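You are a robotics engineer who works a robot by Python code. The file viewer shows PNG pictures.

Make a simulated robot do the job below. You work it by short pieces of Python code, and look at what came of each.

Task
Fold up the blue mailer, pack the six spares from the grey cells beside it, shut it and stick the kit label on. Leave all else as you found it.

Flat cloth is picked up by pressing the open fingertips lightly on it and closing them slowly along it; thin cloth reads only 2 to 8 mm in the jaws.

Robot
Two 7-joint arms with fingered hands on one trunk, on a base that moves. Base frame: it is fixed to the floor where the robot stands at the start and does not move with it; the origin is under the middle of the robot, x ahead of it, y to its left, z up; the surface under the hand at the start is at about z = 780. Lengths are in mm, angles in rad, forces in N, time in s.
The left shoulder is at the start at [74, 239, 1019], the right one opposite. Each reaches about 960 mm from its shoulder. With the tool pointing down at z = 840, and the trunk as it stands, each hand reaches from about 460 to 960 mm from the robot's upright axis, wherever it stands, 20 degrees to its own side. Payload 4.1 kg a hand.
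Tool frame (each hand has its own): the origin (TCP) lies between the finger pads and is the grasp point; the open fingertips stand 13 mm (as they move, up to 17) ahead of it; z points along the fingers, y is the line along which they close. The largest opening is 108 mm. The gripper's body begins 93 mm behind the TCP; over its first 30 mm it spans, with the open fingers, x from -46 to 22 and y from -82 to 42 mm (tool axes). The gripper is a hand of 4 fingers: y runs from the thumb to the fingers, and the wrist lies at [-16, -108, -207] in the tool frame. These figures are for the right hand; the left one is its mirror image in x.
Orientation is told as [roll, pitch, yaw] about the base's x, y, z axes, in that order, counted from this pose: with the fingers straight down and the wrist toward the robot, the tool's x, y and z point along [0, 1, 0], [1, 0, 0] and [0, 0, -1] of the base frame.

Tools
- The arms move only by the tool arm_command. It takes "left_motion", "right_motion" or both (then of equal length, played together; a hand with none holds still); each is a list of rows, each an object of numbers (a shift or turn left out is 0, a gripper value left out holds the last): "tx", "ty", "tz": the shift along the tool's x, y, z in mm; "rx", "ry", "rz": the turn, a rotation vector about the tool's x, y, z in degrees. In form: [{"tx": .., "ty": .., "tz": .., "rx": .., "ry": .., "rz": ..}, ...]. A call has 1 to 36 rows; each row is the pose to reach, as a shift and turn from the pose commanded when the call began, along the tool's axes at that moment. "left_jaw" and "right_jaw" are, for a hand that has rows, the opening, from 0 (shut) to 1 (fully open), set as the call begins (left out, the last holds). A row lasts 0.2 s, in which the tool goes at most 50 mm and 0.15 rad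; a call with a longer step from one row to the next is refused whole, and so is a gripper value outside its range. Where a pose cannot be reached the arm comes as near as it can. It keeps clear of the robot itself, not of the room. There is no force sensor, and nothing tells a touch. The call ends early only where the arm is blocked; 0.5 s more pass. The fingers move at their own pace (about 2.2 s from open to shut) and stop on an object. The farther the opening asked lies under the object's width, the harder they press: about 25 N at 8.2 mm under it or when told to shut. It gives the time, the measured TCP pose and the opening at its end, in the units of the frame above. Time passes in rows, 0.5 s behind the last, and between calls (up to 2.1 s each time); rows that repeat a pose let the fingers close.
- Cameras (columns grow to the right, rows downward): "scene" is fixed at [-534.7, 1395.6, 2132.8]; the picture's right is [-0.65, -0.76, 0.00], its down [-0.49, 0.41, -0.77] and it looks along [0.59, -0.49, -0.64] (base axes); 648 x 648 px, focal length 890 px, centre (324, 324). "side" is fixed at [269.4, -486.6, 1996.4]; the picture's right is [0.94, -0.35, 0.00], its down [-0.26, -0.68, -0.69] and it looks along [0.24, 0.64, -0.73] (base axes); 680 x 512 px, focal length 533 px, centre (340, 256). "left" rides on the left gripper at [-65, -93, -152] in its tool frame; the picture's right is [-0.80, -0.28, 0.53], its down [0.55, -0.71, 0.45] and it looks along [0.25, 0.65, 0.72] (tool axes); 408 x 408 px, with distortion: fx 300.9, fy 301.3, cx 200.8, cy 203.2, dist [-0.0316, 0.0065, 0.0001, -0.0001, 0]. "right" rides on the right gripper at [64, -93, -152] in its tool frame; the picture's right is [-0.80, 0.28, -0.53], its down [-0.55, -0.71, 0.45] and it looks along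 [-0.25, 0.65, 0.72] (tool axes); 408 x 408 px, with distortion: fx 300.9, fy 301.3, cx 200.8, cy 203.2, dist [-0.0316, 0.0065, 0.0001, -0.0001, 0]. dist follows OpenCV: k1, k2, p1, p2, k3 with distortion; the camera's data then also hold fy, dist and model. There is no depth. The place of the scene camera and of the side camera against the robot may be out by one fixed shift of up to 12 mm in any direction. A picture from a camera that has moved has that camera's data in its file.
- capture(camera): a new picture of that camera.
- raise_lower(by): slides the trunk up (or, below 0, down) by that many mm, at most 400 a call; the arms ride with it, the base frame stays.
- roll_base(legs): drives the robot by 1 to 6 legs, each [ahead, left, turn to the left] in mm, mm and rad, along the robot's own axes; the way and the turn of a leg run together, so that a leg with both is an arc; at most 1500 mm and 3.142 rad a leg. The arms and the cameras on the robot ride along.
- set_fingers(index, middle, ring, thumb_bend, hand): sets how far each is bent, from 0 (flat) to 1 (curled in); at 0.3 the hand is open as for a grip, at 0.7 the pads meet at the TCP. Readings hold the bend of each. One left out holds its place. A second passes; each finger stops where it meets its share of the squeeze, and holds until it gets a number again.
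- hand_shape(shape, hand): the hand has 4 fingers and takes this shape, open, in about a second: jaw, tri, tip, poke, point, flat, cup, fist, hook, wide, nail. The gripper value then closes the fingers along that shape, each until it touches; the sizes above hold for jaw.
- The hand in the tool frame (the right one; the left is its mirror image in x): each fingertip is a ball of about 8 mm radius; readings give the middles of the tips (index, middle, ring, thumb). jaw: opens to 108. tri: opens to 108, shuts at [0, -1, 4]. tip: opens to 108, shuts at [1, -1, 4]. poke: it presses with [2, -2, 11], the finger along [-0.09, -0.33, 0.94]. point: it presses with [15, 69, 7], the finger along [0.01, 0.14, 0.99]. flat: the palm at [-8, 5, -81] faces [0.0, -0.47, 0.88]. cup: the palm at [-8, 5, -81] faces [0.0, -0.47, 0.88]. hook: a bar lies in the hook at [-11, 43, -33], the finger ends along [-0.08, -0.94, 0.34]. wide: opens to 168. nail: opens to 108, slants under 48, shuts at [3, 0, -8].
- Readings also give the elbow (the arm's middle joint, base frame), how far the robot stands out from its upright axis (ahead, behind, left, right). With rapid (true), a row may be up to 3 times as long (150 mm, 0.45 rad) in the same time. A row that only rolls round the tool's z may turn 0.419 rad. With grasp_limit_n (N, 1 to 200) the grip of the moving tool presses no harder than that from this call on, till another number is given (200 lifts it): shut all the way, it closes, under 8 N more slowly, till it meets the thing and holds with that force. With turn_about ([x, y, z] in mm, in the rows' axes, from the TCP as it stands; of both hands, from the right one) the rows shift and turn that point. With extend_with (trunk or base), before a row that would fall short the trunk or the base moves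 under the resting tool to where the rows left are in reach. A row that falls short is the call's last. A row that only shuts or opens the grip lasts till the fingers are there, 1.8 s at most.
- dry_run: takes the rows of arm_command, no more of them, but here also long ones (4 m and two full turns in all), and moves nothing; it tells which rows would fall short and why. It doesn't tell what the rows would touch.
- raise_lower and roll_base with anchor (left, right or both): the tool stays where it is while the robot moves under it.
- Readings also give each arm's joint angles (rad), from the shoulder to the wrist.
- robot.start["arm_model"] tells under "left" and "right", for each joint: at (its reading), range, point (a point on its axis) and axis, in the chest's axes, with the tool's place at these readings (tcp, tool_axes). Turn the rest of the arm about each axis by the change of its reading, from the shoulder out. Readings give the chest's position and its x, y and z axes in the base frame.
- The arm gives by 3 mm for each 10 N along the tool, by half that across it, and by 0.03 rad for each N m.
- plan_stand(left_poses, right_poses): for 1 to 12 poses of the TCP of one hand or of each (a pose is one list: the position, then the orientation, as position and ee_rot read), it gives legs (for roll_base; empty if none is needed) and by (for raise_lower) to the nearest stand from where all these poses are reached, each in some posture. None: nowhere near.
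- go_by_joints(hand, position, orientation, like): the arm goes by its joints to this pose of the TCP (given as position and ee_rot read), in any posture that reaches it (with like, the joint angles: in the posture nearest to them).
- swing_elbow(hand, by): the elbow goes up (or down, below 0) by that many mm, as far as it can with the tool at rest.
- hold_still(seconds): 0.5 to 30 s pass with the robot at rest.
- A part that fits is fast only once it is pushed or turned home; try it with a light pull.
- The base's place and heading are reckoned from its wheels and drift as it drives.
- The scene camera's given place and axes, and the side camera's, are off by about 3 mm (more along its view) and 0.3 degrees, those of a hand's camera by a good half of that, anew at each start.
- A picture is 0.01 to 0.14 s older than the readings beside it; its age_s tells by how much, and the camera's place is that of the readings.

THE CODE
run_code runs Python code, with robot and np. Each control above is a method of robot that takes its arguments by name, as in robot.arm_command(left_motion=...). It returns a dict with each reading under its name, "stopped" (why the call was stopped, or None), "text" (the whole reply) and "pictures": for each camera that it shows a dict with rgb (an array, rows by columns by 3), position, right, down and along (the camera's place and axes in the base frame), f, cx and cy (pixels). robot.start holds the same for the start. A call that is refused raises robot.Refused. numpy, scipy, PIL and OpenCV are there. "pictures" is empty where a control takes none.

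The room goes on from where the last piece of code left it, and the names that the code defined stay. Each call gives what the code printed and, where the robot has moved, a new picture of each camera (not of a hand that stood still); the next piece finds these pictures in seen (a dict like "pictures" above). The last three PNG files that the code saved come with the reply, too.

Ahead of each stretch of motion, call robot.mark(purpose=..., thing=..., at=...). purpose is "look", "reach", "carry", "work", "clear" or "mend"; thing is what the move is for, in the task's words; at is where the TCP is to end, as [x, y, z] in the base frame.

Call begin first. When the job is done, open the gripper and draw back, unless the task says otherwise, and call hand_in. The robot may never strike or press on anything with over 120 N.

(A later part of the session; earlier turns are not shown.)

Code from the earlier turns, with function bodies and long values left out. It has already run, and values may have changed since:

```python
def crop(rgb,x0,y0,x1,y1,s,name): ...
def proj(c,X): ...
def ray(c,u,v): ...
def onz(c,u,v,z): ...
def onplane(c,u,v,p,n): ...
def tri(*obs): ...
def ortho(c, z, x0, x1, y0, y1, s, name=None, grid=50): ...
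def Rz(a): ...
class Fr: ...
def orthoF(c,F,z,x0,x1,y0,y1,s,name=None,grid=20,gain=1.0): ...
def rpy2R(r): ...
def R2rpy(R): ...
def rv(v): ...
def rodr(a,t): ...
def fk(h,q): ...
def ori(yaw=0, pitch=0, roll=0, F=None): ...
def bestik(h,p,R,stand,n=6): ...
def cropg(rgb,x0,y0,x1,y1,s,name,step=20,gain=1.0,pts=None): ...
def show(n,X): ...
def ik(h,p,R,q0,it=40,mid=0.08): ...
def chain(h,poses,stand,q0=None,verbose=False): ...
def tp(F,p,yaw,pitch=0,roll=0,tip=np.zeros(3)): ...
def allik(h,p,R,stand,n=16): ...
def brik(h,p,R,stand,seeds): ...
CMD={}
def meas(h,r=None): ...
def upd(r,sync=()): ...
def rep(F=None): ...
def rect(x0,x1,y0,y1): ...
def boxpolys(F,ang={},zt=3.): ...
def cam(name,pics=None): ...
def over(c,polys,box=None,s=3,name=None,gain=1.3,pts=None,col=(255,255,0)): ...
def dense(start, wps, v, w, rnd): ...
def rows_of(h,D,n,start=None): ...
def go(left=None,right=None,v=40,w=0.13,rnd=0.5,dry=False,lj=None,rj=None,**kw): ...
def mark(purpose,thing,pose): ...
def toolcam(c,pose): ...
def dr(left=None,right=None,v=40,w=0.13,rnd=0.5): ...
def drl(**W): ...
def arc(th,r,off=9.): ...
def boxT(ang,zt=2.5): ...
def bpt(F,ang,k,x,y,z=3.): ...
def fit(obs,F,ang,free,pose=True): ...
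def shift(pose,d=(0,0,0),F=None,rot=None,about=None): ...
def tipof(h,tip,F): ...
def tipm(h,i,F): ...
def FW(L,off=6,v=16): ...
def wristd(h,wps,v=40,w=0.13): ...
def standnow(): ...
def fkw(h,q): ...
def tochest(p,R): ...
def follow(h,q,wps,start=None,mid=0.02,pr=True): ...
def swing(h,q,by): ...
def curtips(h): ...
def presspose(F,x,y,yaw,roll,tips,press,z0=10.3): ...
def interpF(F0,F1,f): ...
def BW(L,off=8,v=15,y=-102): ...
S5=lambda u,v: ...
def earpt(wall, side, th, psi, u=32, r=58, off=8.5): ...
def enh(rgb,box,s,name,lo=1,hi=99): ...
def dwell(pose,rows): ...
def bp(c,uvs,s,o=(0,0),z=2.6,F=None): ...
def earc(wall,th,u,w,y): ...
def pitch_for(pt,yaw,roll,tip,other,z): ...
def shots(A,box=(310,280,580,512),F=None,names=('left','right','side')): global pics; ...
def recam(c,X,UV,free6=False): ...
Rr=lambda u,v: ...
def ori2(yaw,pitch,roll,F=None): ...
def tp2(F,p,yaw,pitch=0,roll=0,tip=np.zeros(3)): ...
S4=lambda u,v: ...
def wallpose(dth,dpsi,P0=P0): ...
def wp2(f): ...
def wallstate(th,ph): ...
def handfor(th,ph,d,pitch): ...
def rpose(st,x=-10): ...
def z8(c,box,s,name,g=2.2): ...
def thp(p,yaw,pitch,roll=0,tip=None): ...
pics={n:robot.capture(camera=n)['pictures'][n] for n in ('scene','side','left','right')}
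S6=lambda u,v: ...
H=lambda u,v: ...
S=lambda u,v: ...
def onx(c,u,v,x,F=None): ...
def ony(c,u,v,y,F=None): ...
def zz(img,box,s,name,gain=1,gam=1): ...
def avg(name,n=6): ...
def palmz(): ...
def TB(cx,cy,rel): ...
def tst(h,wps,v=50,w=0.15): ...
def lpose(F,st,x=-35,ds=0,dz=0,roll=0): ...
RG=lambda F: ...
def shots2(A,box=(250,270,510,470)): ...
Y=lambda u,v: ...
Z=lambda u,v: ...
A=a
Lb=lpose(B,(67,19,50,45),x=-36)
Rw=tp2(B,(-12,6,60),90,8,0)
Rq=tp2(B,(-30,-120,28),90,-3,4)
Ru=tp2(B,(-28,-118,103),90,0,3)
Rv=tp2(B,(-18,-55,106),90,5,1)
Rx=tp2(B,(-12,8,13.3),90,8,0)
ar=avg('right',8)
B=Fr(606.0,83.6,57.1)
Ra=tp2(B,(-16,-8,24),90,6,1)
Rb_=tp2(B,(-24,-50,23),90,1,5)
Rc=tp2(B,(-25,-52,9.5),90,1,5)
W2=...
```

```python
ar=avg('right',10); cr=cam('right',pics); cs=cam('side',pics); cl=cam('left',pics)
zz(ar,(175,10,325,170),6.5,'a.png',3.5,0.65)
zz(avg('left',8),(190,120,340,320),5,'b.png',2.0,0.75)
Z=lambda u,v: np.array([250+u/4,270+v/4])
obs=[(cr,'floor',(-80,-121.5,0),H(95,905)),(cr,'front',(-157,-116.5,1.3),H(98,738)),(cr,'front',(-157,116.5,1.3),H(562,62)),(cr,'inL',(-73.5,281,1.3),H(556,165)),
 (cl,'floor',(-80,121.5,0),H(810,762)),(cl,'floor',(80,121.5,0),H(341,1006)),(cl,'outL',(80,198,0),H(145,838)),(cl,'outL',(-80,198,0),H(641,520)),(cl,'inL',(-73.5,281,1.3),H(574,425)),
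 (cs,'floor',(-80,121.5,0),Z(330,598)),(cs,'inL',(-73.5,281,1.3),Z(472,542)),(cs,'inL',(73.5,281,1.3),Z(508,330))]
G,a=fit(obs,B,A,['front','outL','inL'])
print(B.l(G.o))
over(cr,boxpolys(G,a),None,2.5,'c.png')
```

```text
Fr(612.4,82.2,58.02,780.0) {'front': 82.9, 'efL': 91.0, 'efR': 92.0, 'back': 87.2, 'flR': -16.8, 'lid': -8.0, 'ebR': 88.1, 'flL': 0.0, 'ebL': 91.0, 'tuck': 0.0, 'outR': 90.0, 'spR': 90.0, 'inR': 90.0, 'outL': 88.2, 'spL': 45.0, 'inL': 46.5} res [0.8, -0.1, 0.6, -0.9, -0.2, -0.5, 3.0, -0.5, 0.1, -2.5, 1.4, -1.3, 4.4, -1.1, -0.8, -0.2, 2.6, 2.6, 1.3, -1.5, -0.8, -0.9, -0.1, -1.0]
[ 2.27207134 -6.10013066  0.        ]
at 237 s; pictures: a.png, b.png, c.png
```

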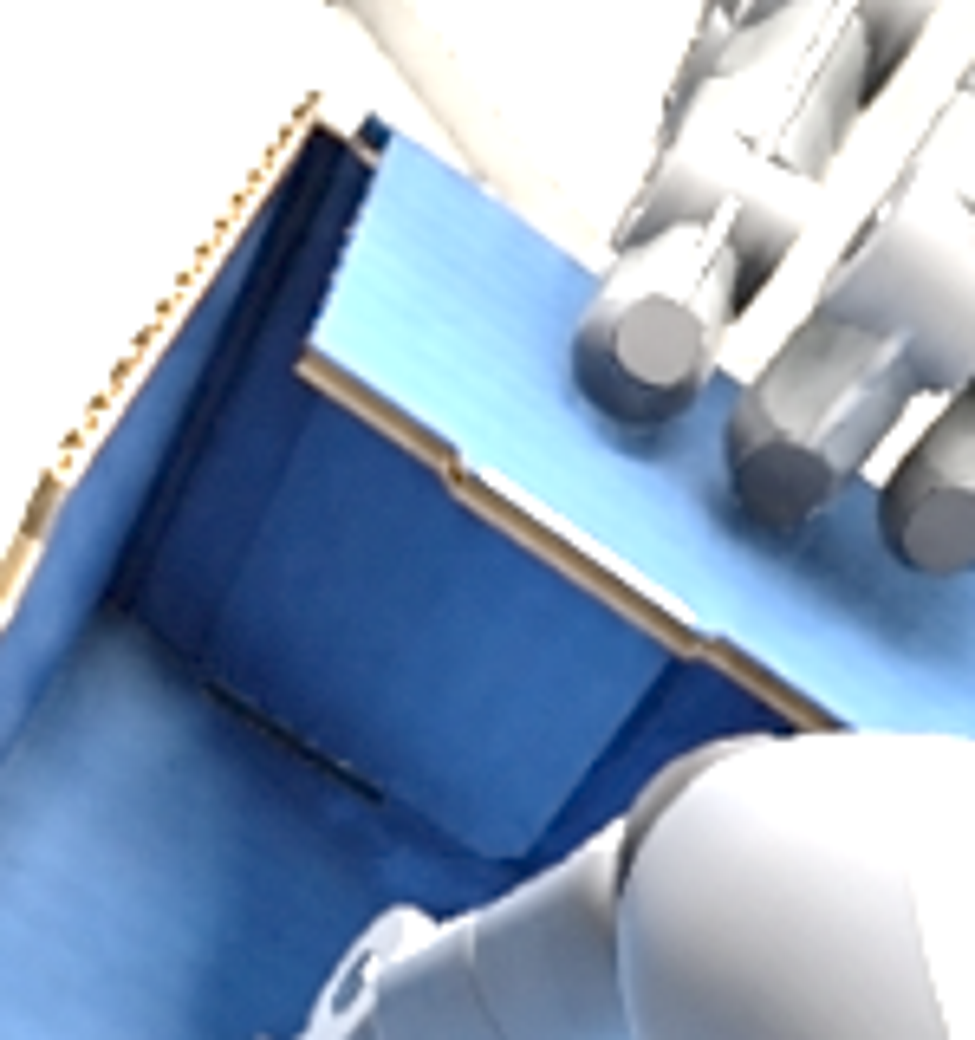

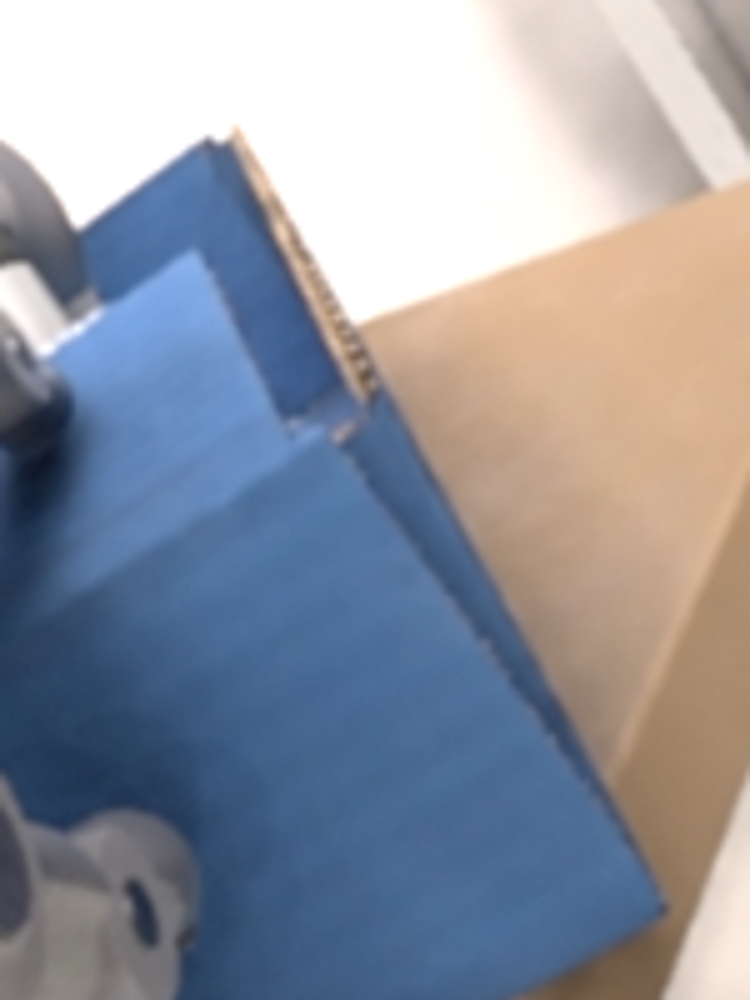

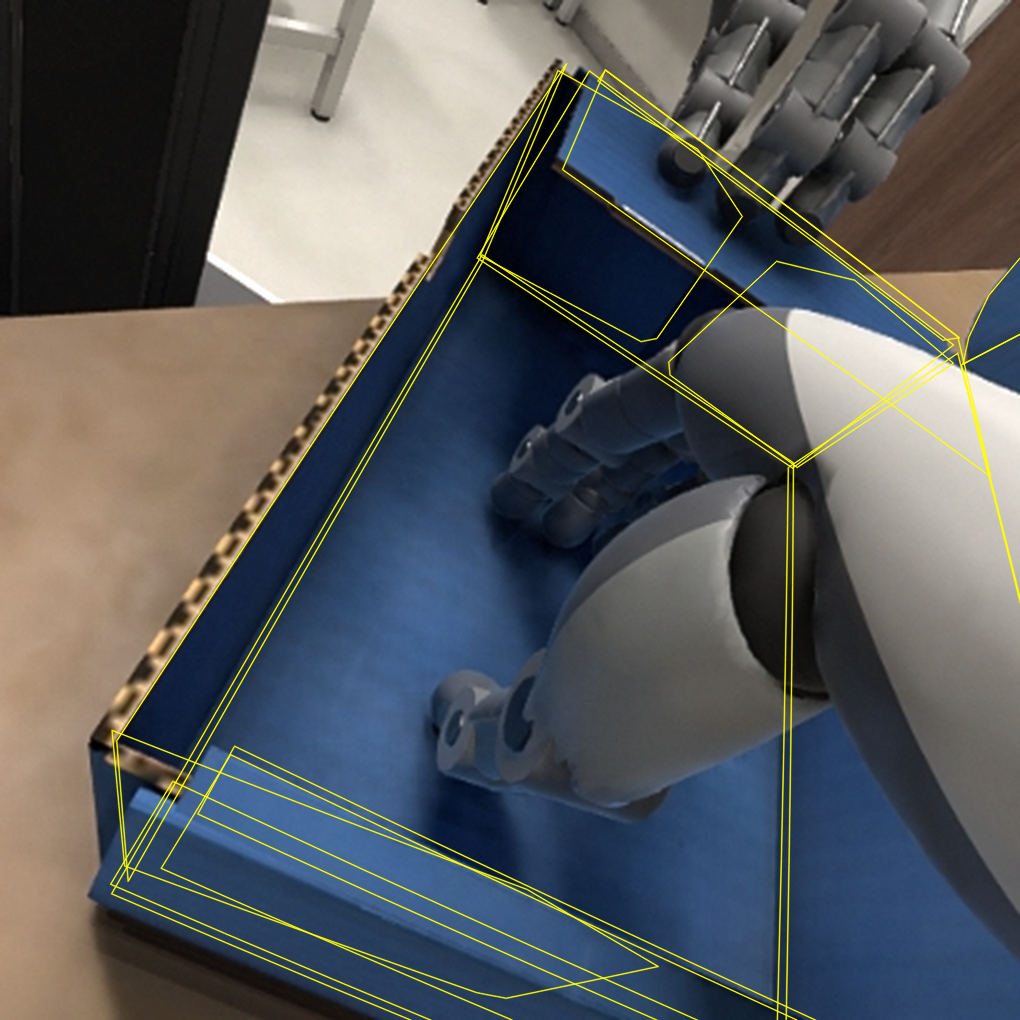

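```python
B=Fr(611.8,82.4,57.9); A=a
W3=[lpose(B,s,x=-37)+(10,) for s in [(87.5,103,53,29),(87.5,115,56,24),(87.5,126,59,20)]]
for P in W3: print(B.l(P[0]).round(1),B.l(P[0]+P[1]@np.array([1,-18.5,3.5])).round(1))
mark('work','left side wall of the blue mailer',W3[-1])
r=go(left=W3,w=0.06)
rep(B)
A.update(outL=87.5,spL=63,inL=63)
shots2(A)
```

```text
[-37.  114.9  59.7] [-36.  129.4  47.7]
[-37.  114.8  51.4] [-36.  130.3  40.6]
[-37.  116.7  42.5] [-36.  132.9  32.9]
t 239.3 stopped None base [115.6, -34.8, 0.173] chest z 1314.3
left tcp [-36.7 117.4  41.1] err [ 0.3  0.8 -1.4] [-0.2 -0.   0.1] gap 60.0 bend [0.33, 0.33, 0.33, 0.43] 
   tips [[-45.3, 63.8, 54.8], [-27.2, 62.0, 57.2], [-9.3, 63.7, 61.6], [-35.8, 133.6, 31.4]] 
   q [-0.37, 0.234, -0.532, 2.227, 0.316, -0.831, -0.337]
right tcp [-26.6 -48.2  14.4] err [ 1.1 -2.1  4.9] [ 0.1 -0.   0. ] gap 52.7 bend [0.34, 0.33, 0.33, 0.67] 
   tips [[-34.5, 8.8, 12.3], [-15.7, 9.7, 12.2], [0.5, 9.7, 13.0], [-27.7, -58.1, 12.7]] 
   q [0.84, 0.337, -1.023, 1.297, 1.557, -1.485, -1.447]
at 240 s; pictures: scene, left, side, a.png, b.png, c.png
```

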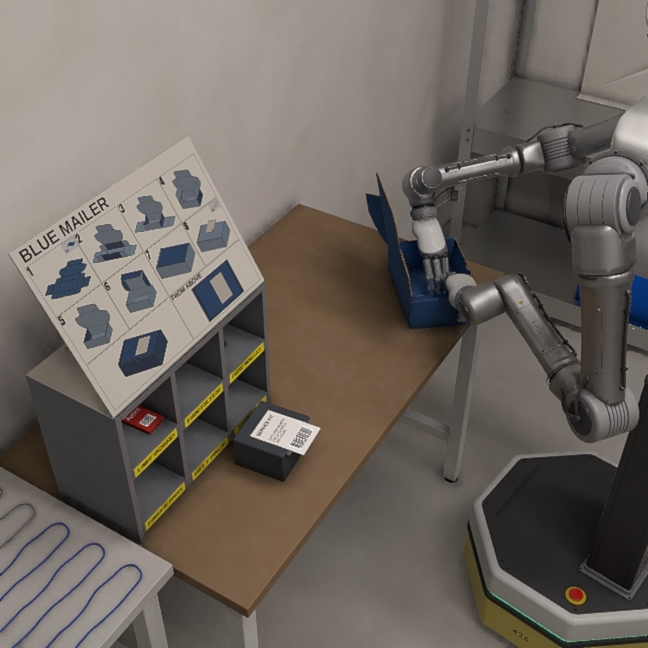

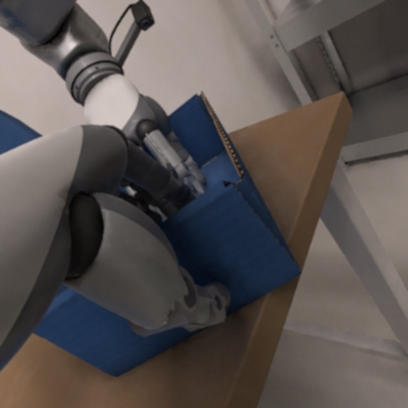

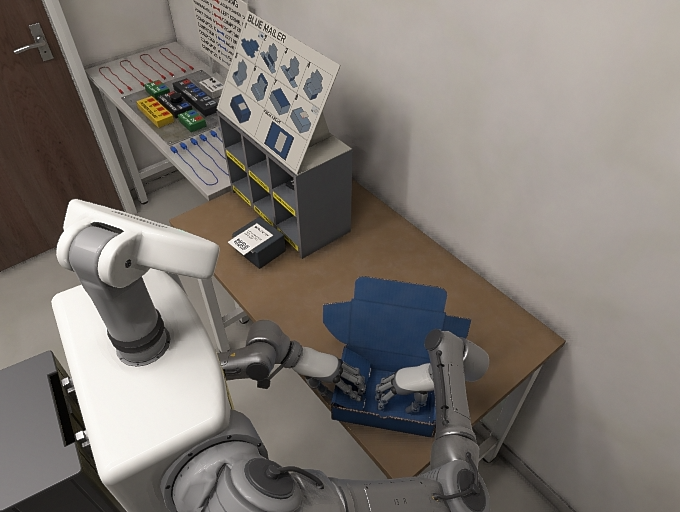

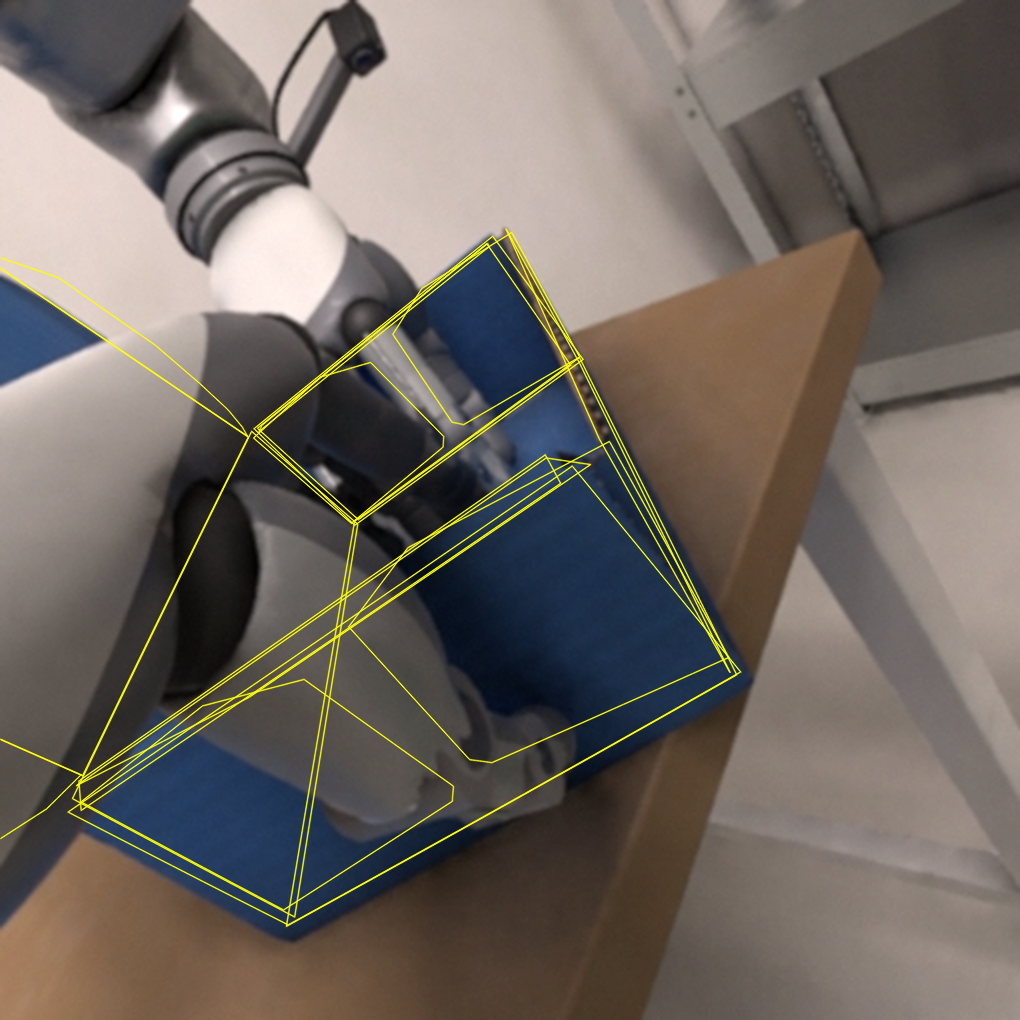

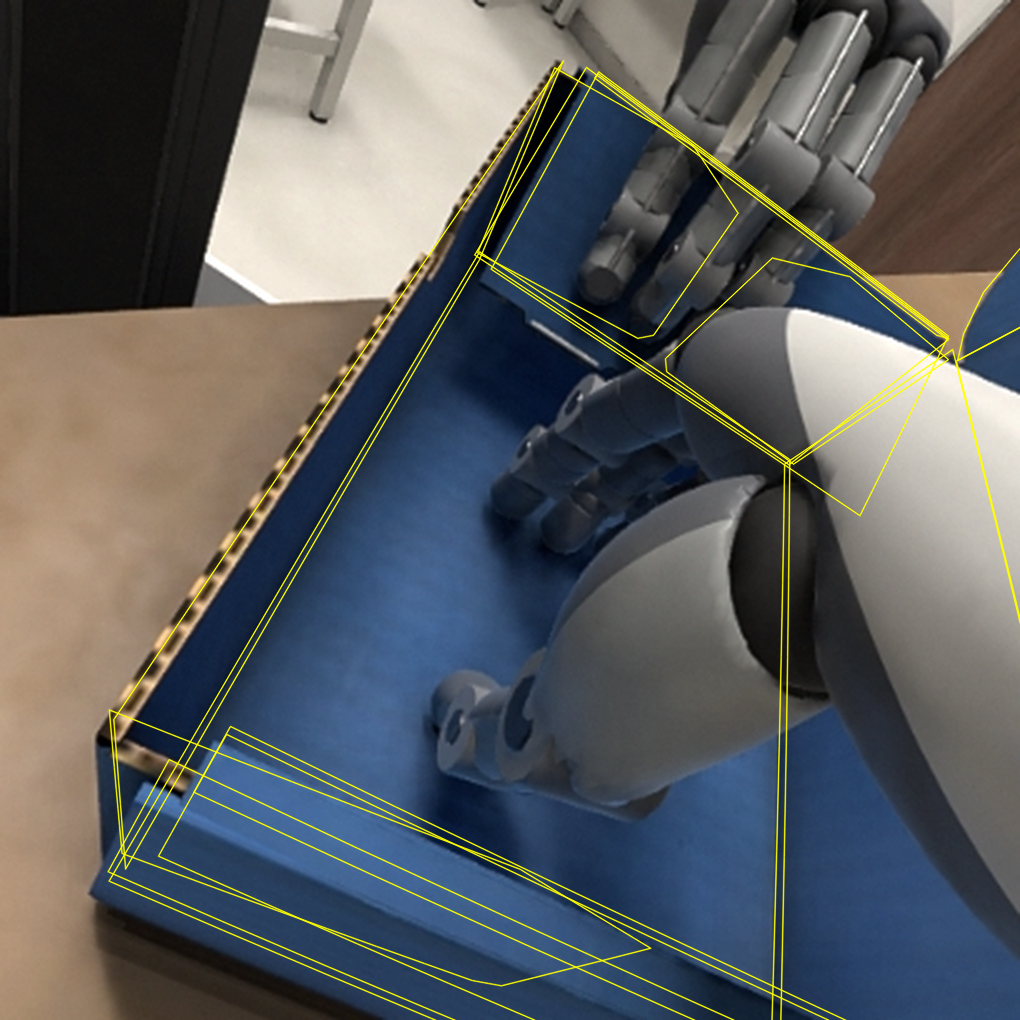

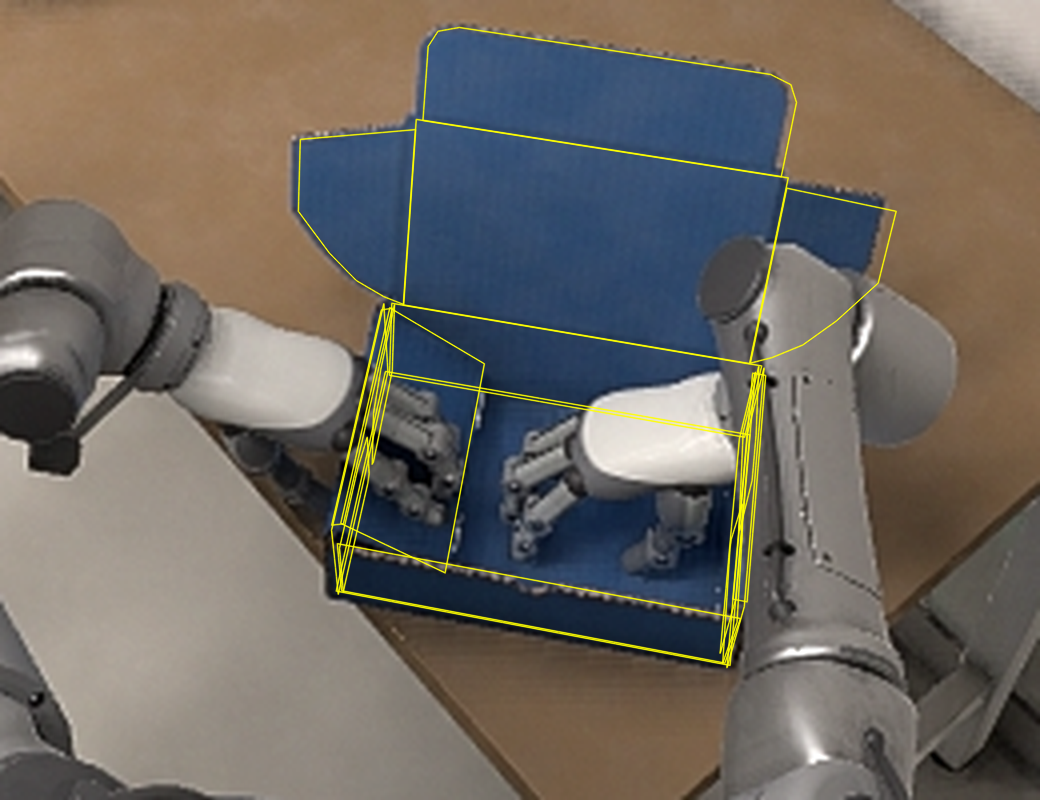

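```python
upd(robot.set_fingers(index=0.64,middle=0.64,ring=0.64,hand='left'))
rep(B)
A.update(outL=88,spL=70,inL=105)
shots2(A)
ar=avg('right',10); zz(ar,(175,10,325,170),6.5,'a.png',3.0,0.7)
```

```text
t 240.8 stopped None base [115.6, -34.8, 0.173] chest z 1313.0
left tcp [-36.7 117.   41.9] err [ 0.3  0.3 -0.6] [-0.1 -0.   0.1] gap 67.1 bend [0.29, 0.53, 0.57, 0.63] 
   tips [[-46.5, 57.1, 59.1], [-29.5, 87.3, 46.8], [-8.7, 92.9, 50.9], [-35.7, 133.2, 32.3]] 
   q [-0.367, 0.234, -0.534, 2.225, 0.316, -0.836, -0.337]
right tcp [-28.1 -47.2  15.8] err [-0.4 -1.1  6.3] [ 1.3 -0.4 -0.1] gap 54.1 bend [0.34, 0.34, 0.33, 0.67] 
   tips [[-35.8, 10.0, 14.8], [-17.1, 9.0, 11.9], [-0.8, 10.7, 15.7], [-29.8, -58.5, 14.6]] 
   q [0.836, 0.339, -1.012, 1.292, 1.573, -1.487, -1.459]
at 241 s; pictures: scene, left, side, b.png, c.png, a.png
```

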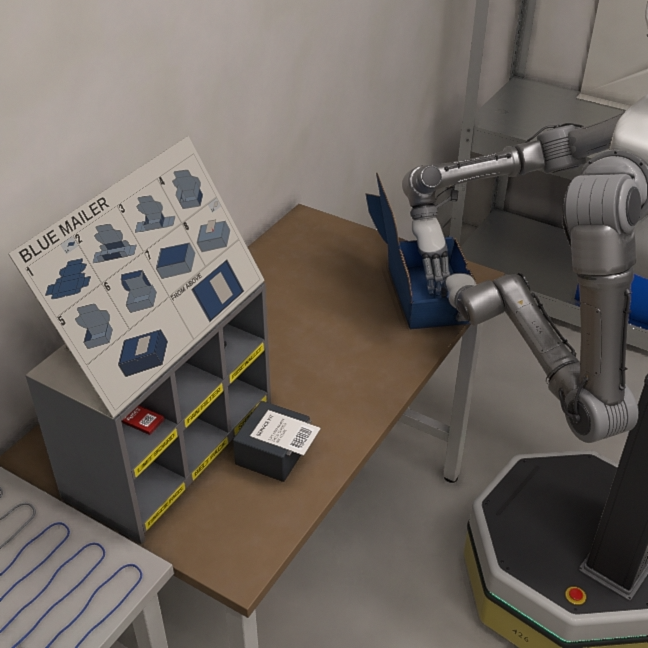

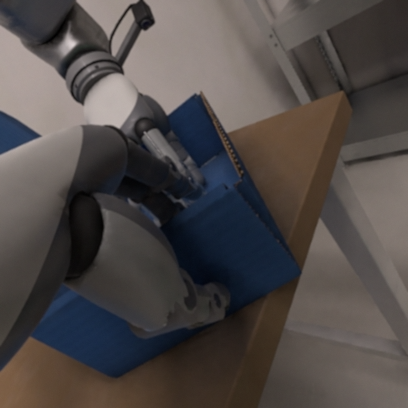

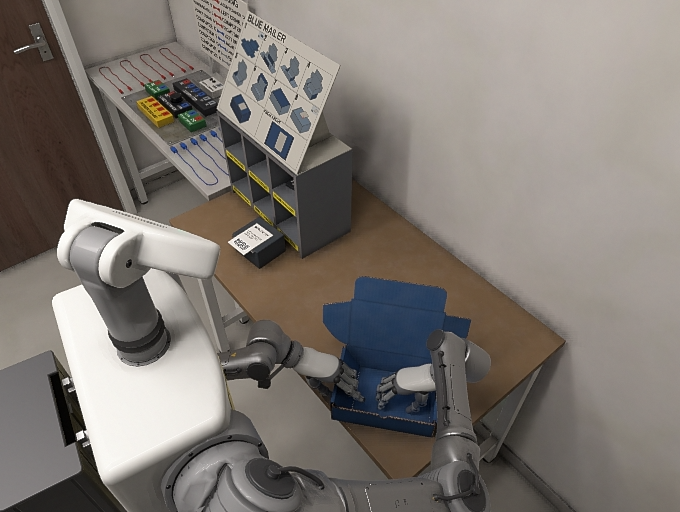

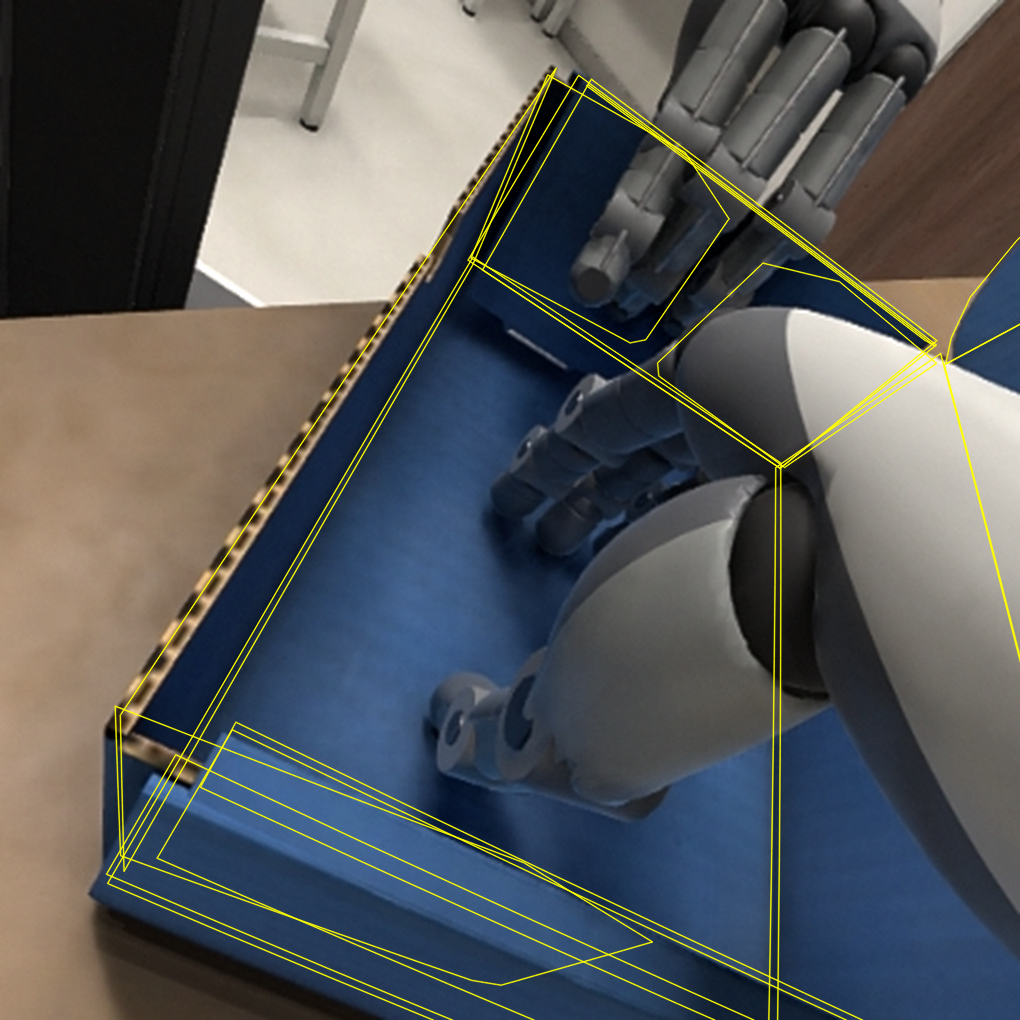

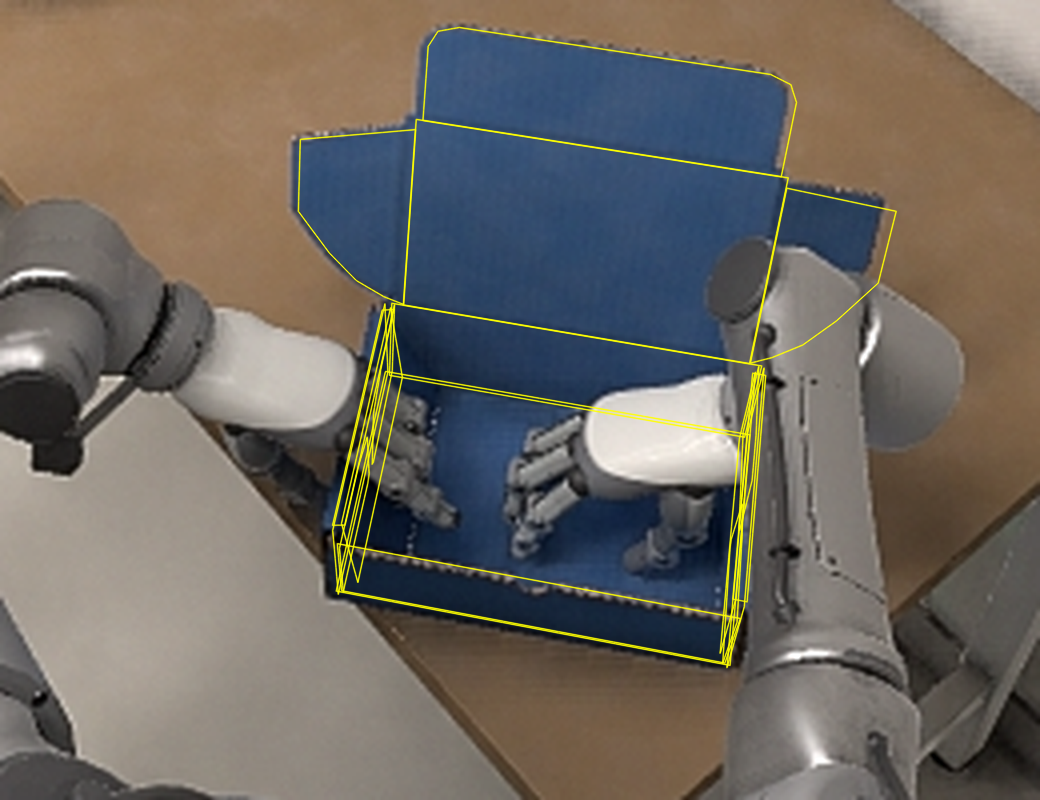

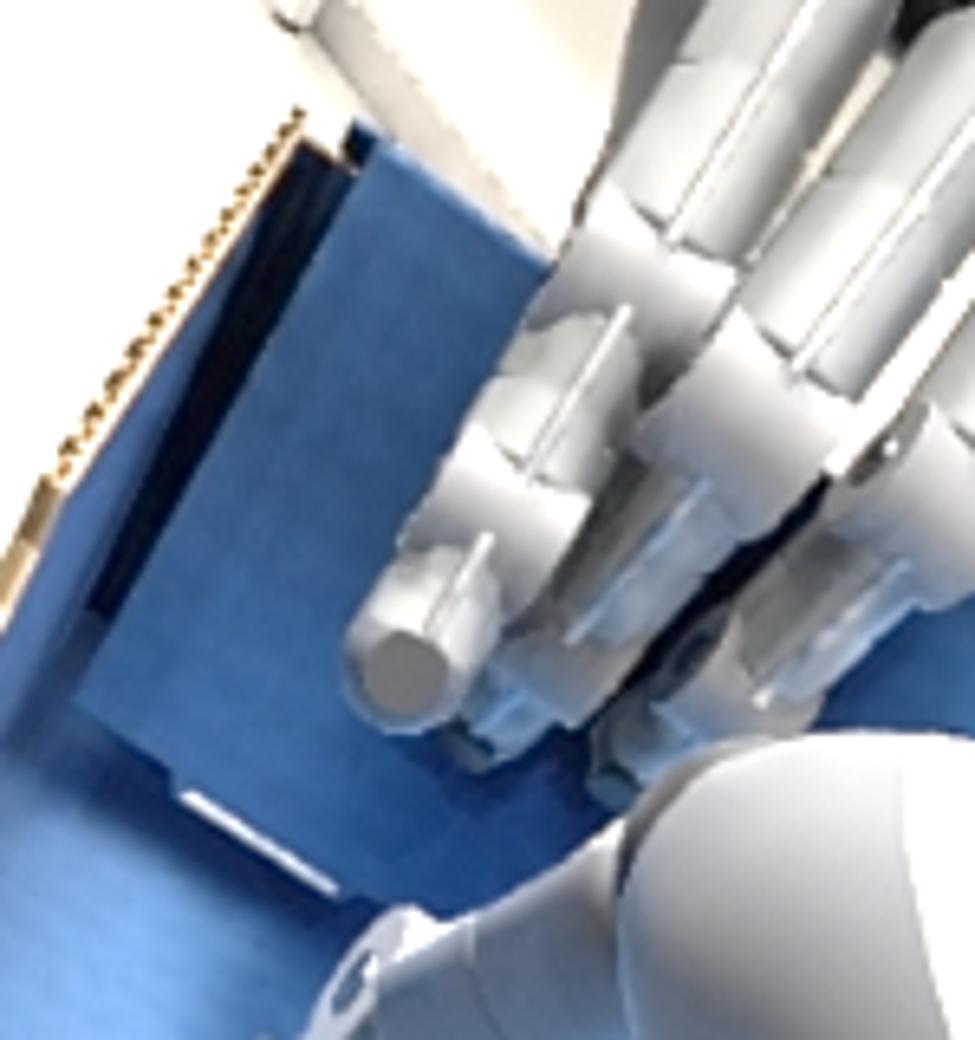

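```python
Lp=tp2(B,(-47,118.5,37.5),-90,5,-36.5)
Lq=tp2(B,(-40,118,41),-90,11,-12)
print(dr(left=[Lq,Lp,shift(Lp,(0,-1.5,-13),B,rot=(0,5,0))]))
mark('work','left side wall of the blue mailer',Lp)
r=go(left=[(Lq[0],Lq[1]),(Lp[0],Lp[1])],w=0.085,lj=0.15)
rep(B)
def palml():
    p,R=meas('left'); return B.l(p+R@np.array([40,0,-83.])).round(1)
print(palml())
shots2(A)
ar=avg('right',10); zz(ar,(175,10,325,170),6.5,'c.png',3.0,0.7)
```

```text
n=9 every row is in reach
t 243.6 stopped None base [115.5, -34.8, 0.173] chest z 1313.5
left tcp [-46.5 120.8  35.5] err [ 0.5  2.3 -2. ] [-0.3 -0.1 -0. ] gap 18.6 bend [0.64, 0.63, 0.62, 0.65] 
   tips [[-53.8, 103.8, 39.0], [-38.8, 102.0, 28.0], [-22.6, 100.3, 21.0], [-49.0, 130.0, 34.4]] 
   q [-0.131, 0.325, -0.354, 2.091, 0.979, -1.227, -0.07]
right tcp [-28.4 -47.   15.9] err [-0.6 -0.9  6.4] [ 1.2 -0.3 -0.2] gap 54.4 bend [0.34, 0.34, 0.33, 0.43] 
   tips [[-36.0, 10.2, 14.8], [-19.0, 9.4, 12.2], [-1.0, 10.9, 15.7], [-30.1, -58.4, 13.2]] 
   q [0.836, 0.339, -1.012, 1.292, 1.573, -1.489, -1.461]
[ 34.8 128.2  78.3]
at 244 s; pictures: scene, left, side, a.png, b.png, c.png
```

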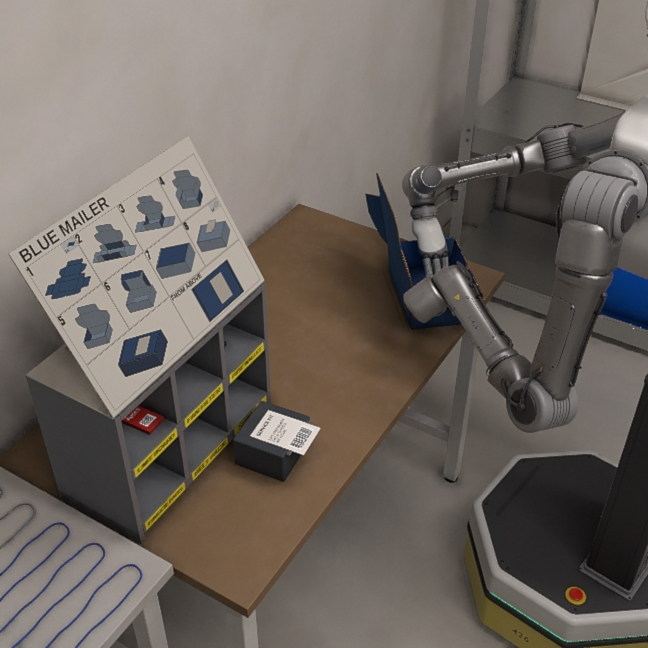

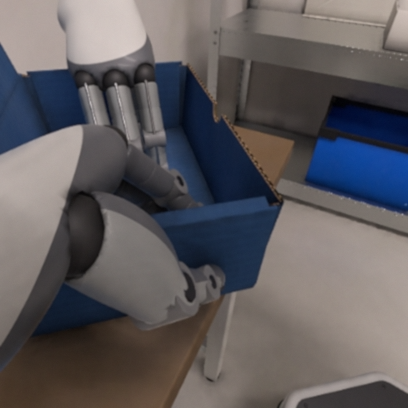

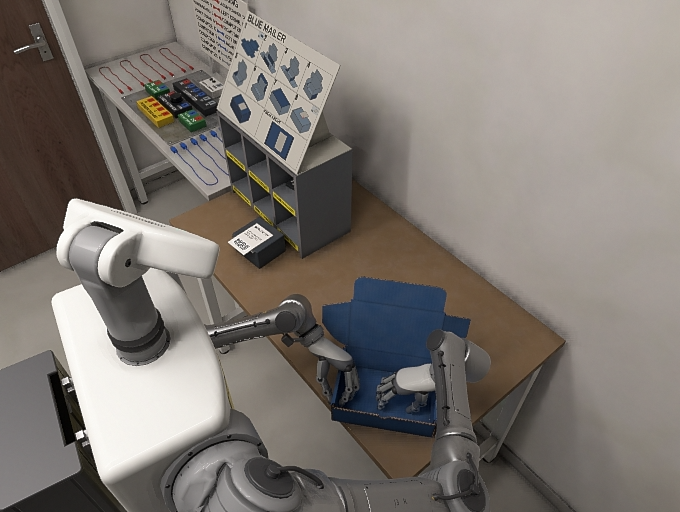

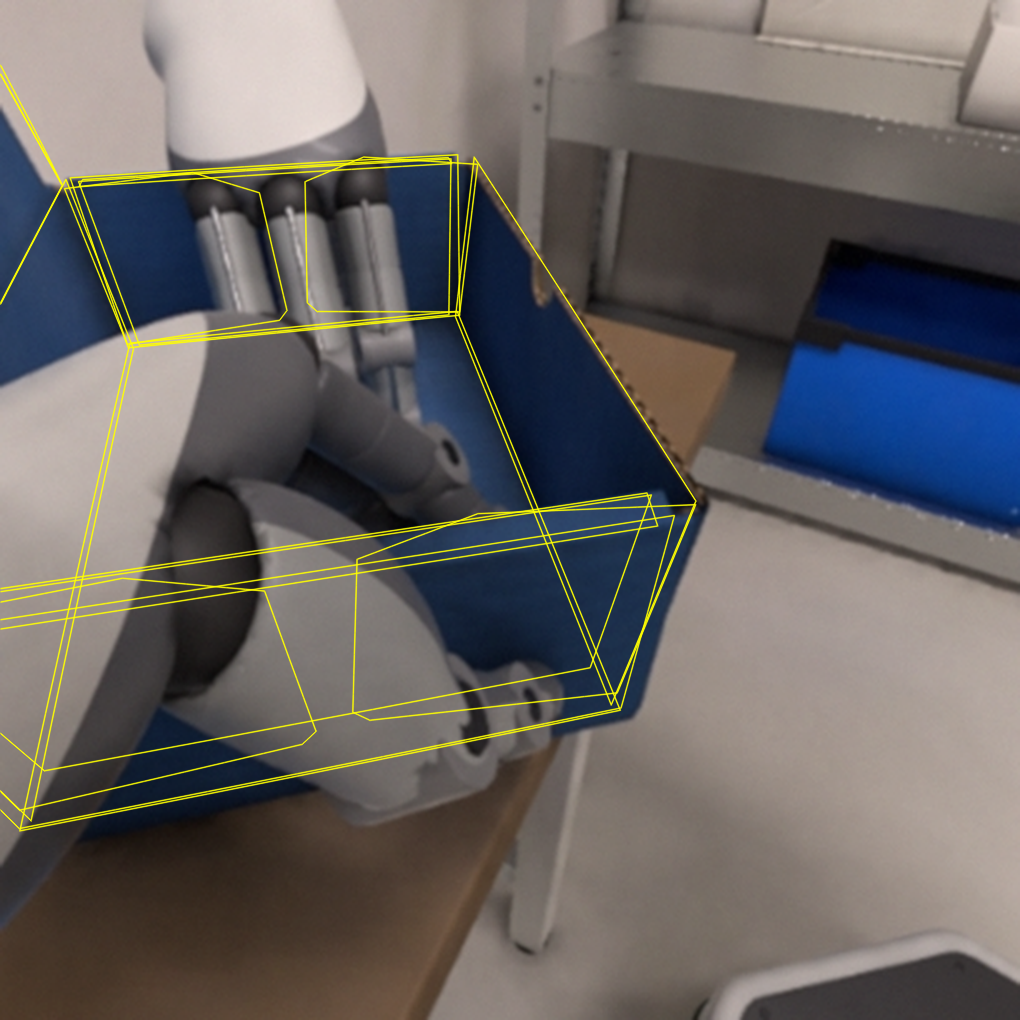

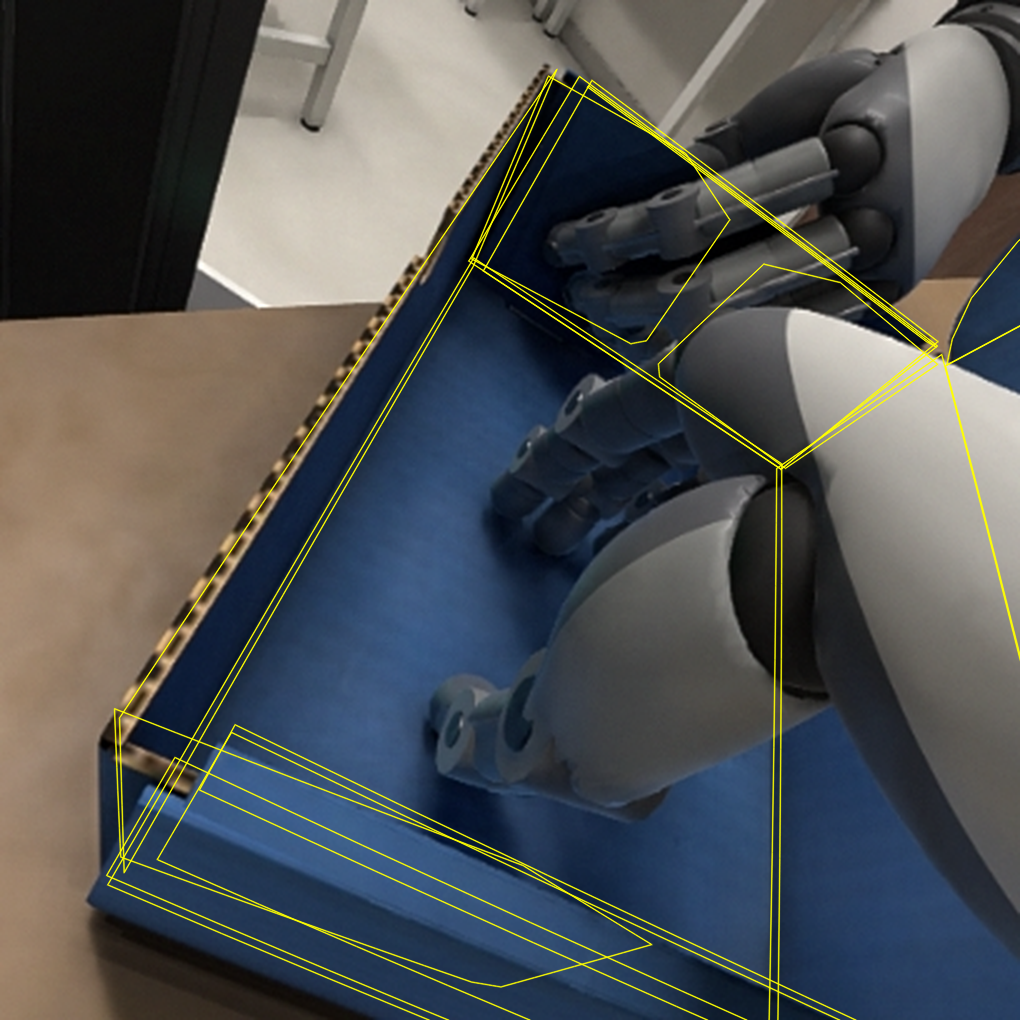

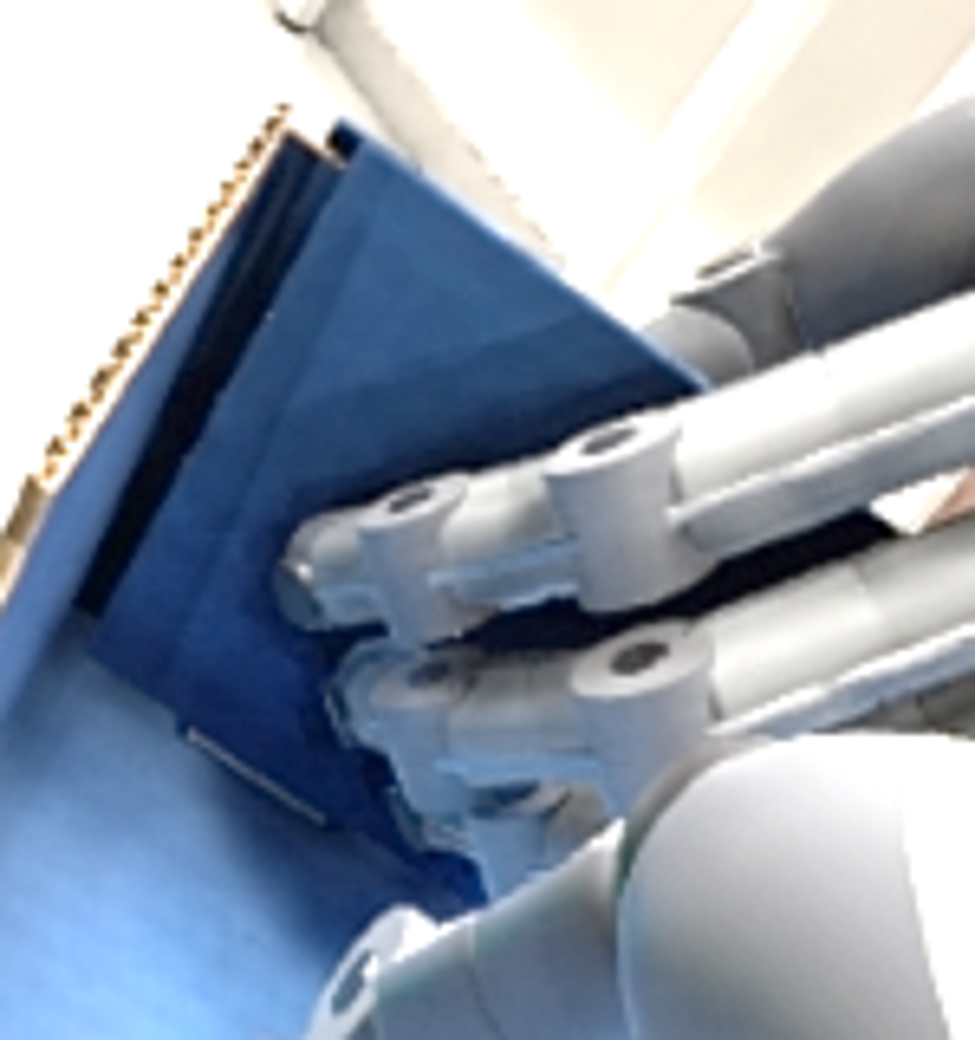

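```python
La=shift(CMD['left'],(0,-1.5,0),B)
Lb=shift(La,(0,-0.5,-3.5),B)
Lc=shift(Lb,(0.5,-1.0,-8.5),B,rot=(0,4.4,0))
mark('work','left side wall of the blue mailer',Lc)
r=go(left=[(La[0],La[1],1),dwell(La,5),(Lb[0],Lb[1],2),(Lc[0],Lc[1],1.7)],rnd=0,w=0.02,lj=0,grasp_limit_n=9)
rep(B);print(palml())
shots2(A)
ar=avg('right',10); zz(ar,(175,10,325,170),6.5,'c.png',3.0,0.7); zz(ar,(185,105,245,150),17,'b.png',4.0,0.65)
```

```text
t 246.9 stopped None base [115.5, -34.8, 0.173] chest z 1314.5
left tcp [-46.7 117.2  33.5] err [-0.2  1.7  8. ] [-0.2 -3.  -0. ] gap 16.5 bend [0.66, 0.63, 0.64, 0.66] 
   tips [[-54.1, 103.7, 37.6], [-39.2, 98.4, 25.8], [-24.2, 99.9, 17.8], [-49.4, 130.3, 30.4]] 
   q [-0.113, 0.323, -0.351, 2.053, 1.014, -1.218, -0.079]
right tcp [-28.6 -47.9  14.4] err [-0.8 -1.8  4.9] [ 0.1 -0.3  0. ] gap 53.7 bend [0.34, 0.31, 0.33, 0.67] 
   tips [[-36.4, 9.2, 12.2], [-17.2, 12.4, 12.4], [-1.4, 10.0, 13.0], [-30.3, -59.5, 11.9]] 
   q [0.84, 0.335, -1.023, 1.288, 1.559, -1.485, -1.454]
[ 35.6 124.6  74.2]
at 247 s; pictures: scene, left, side, a.png, c.png, b.png
```

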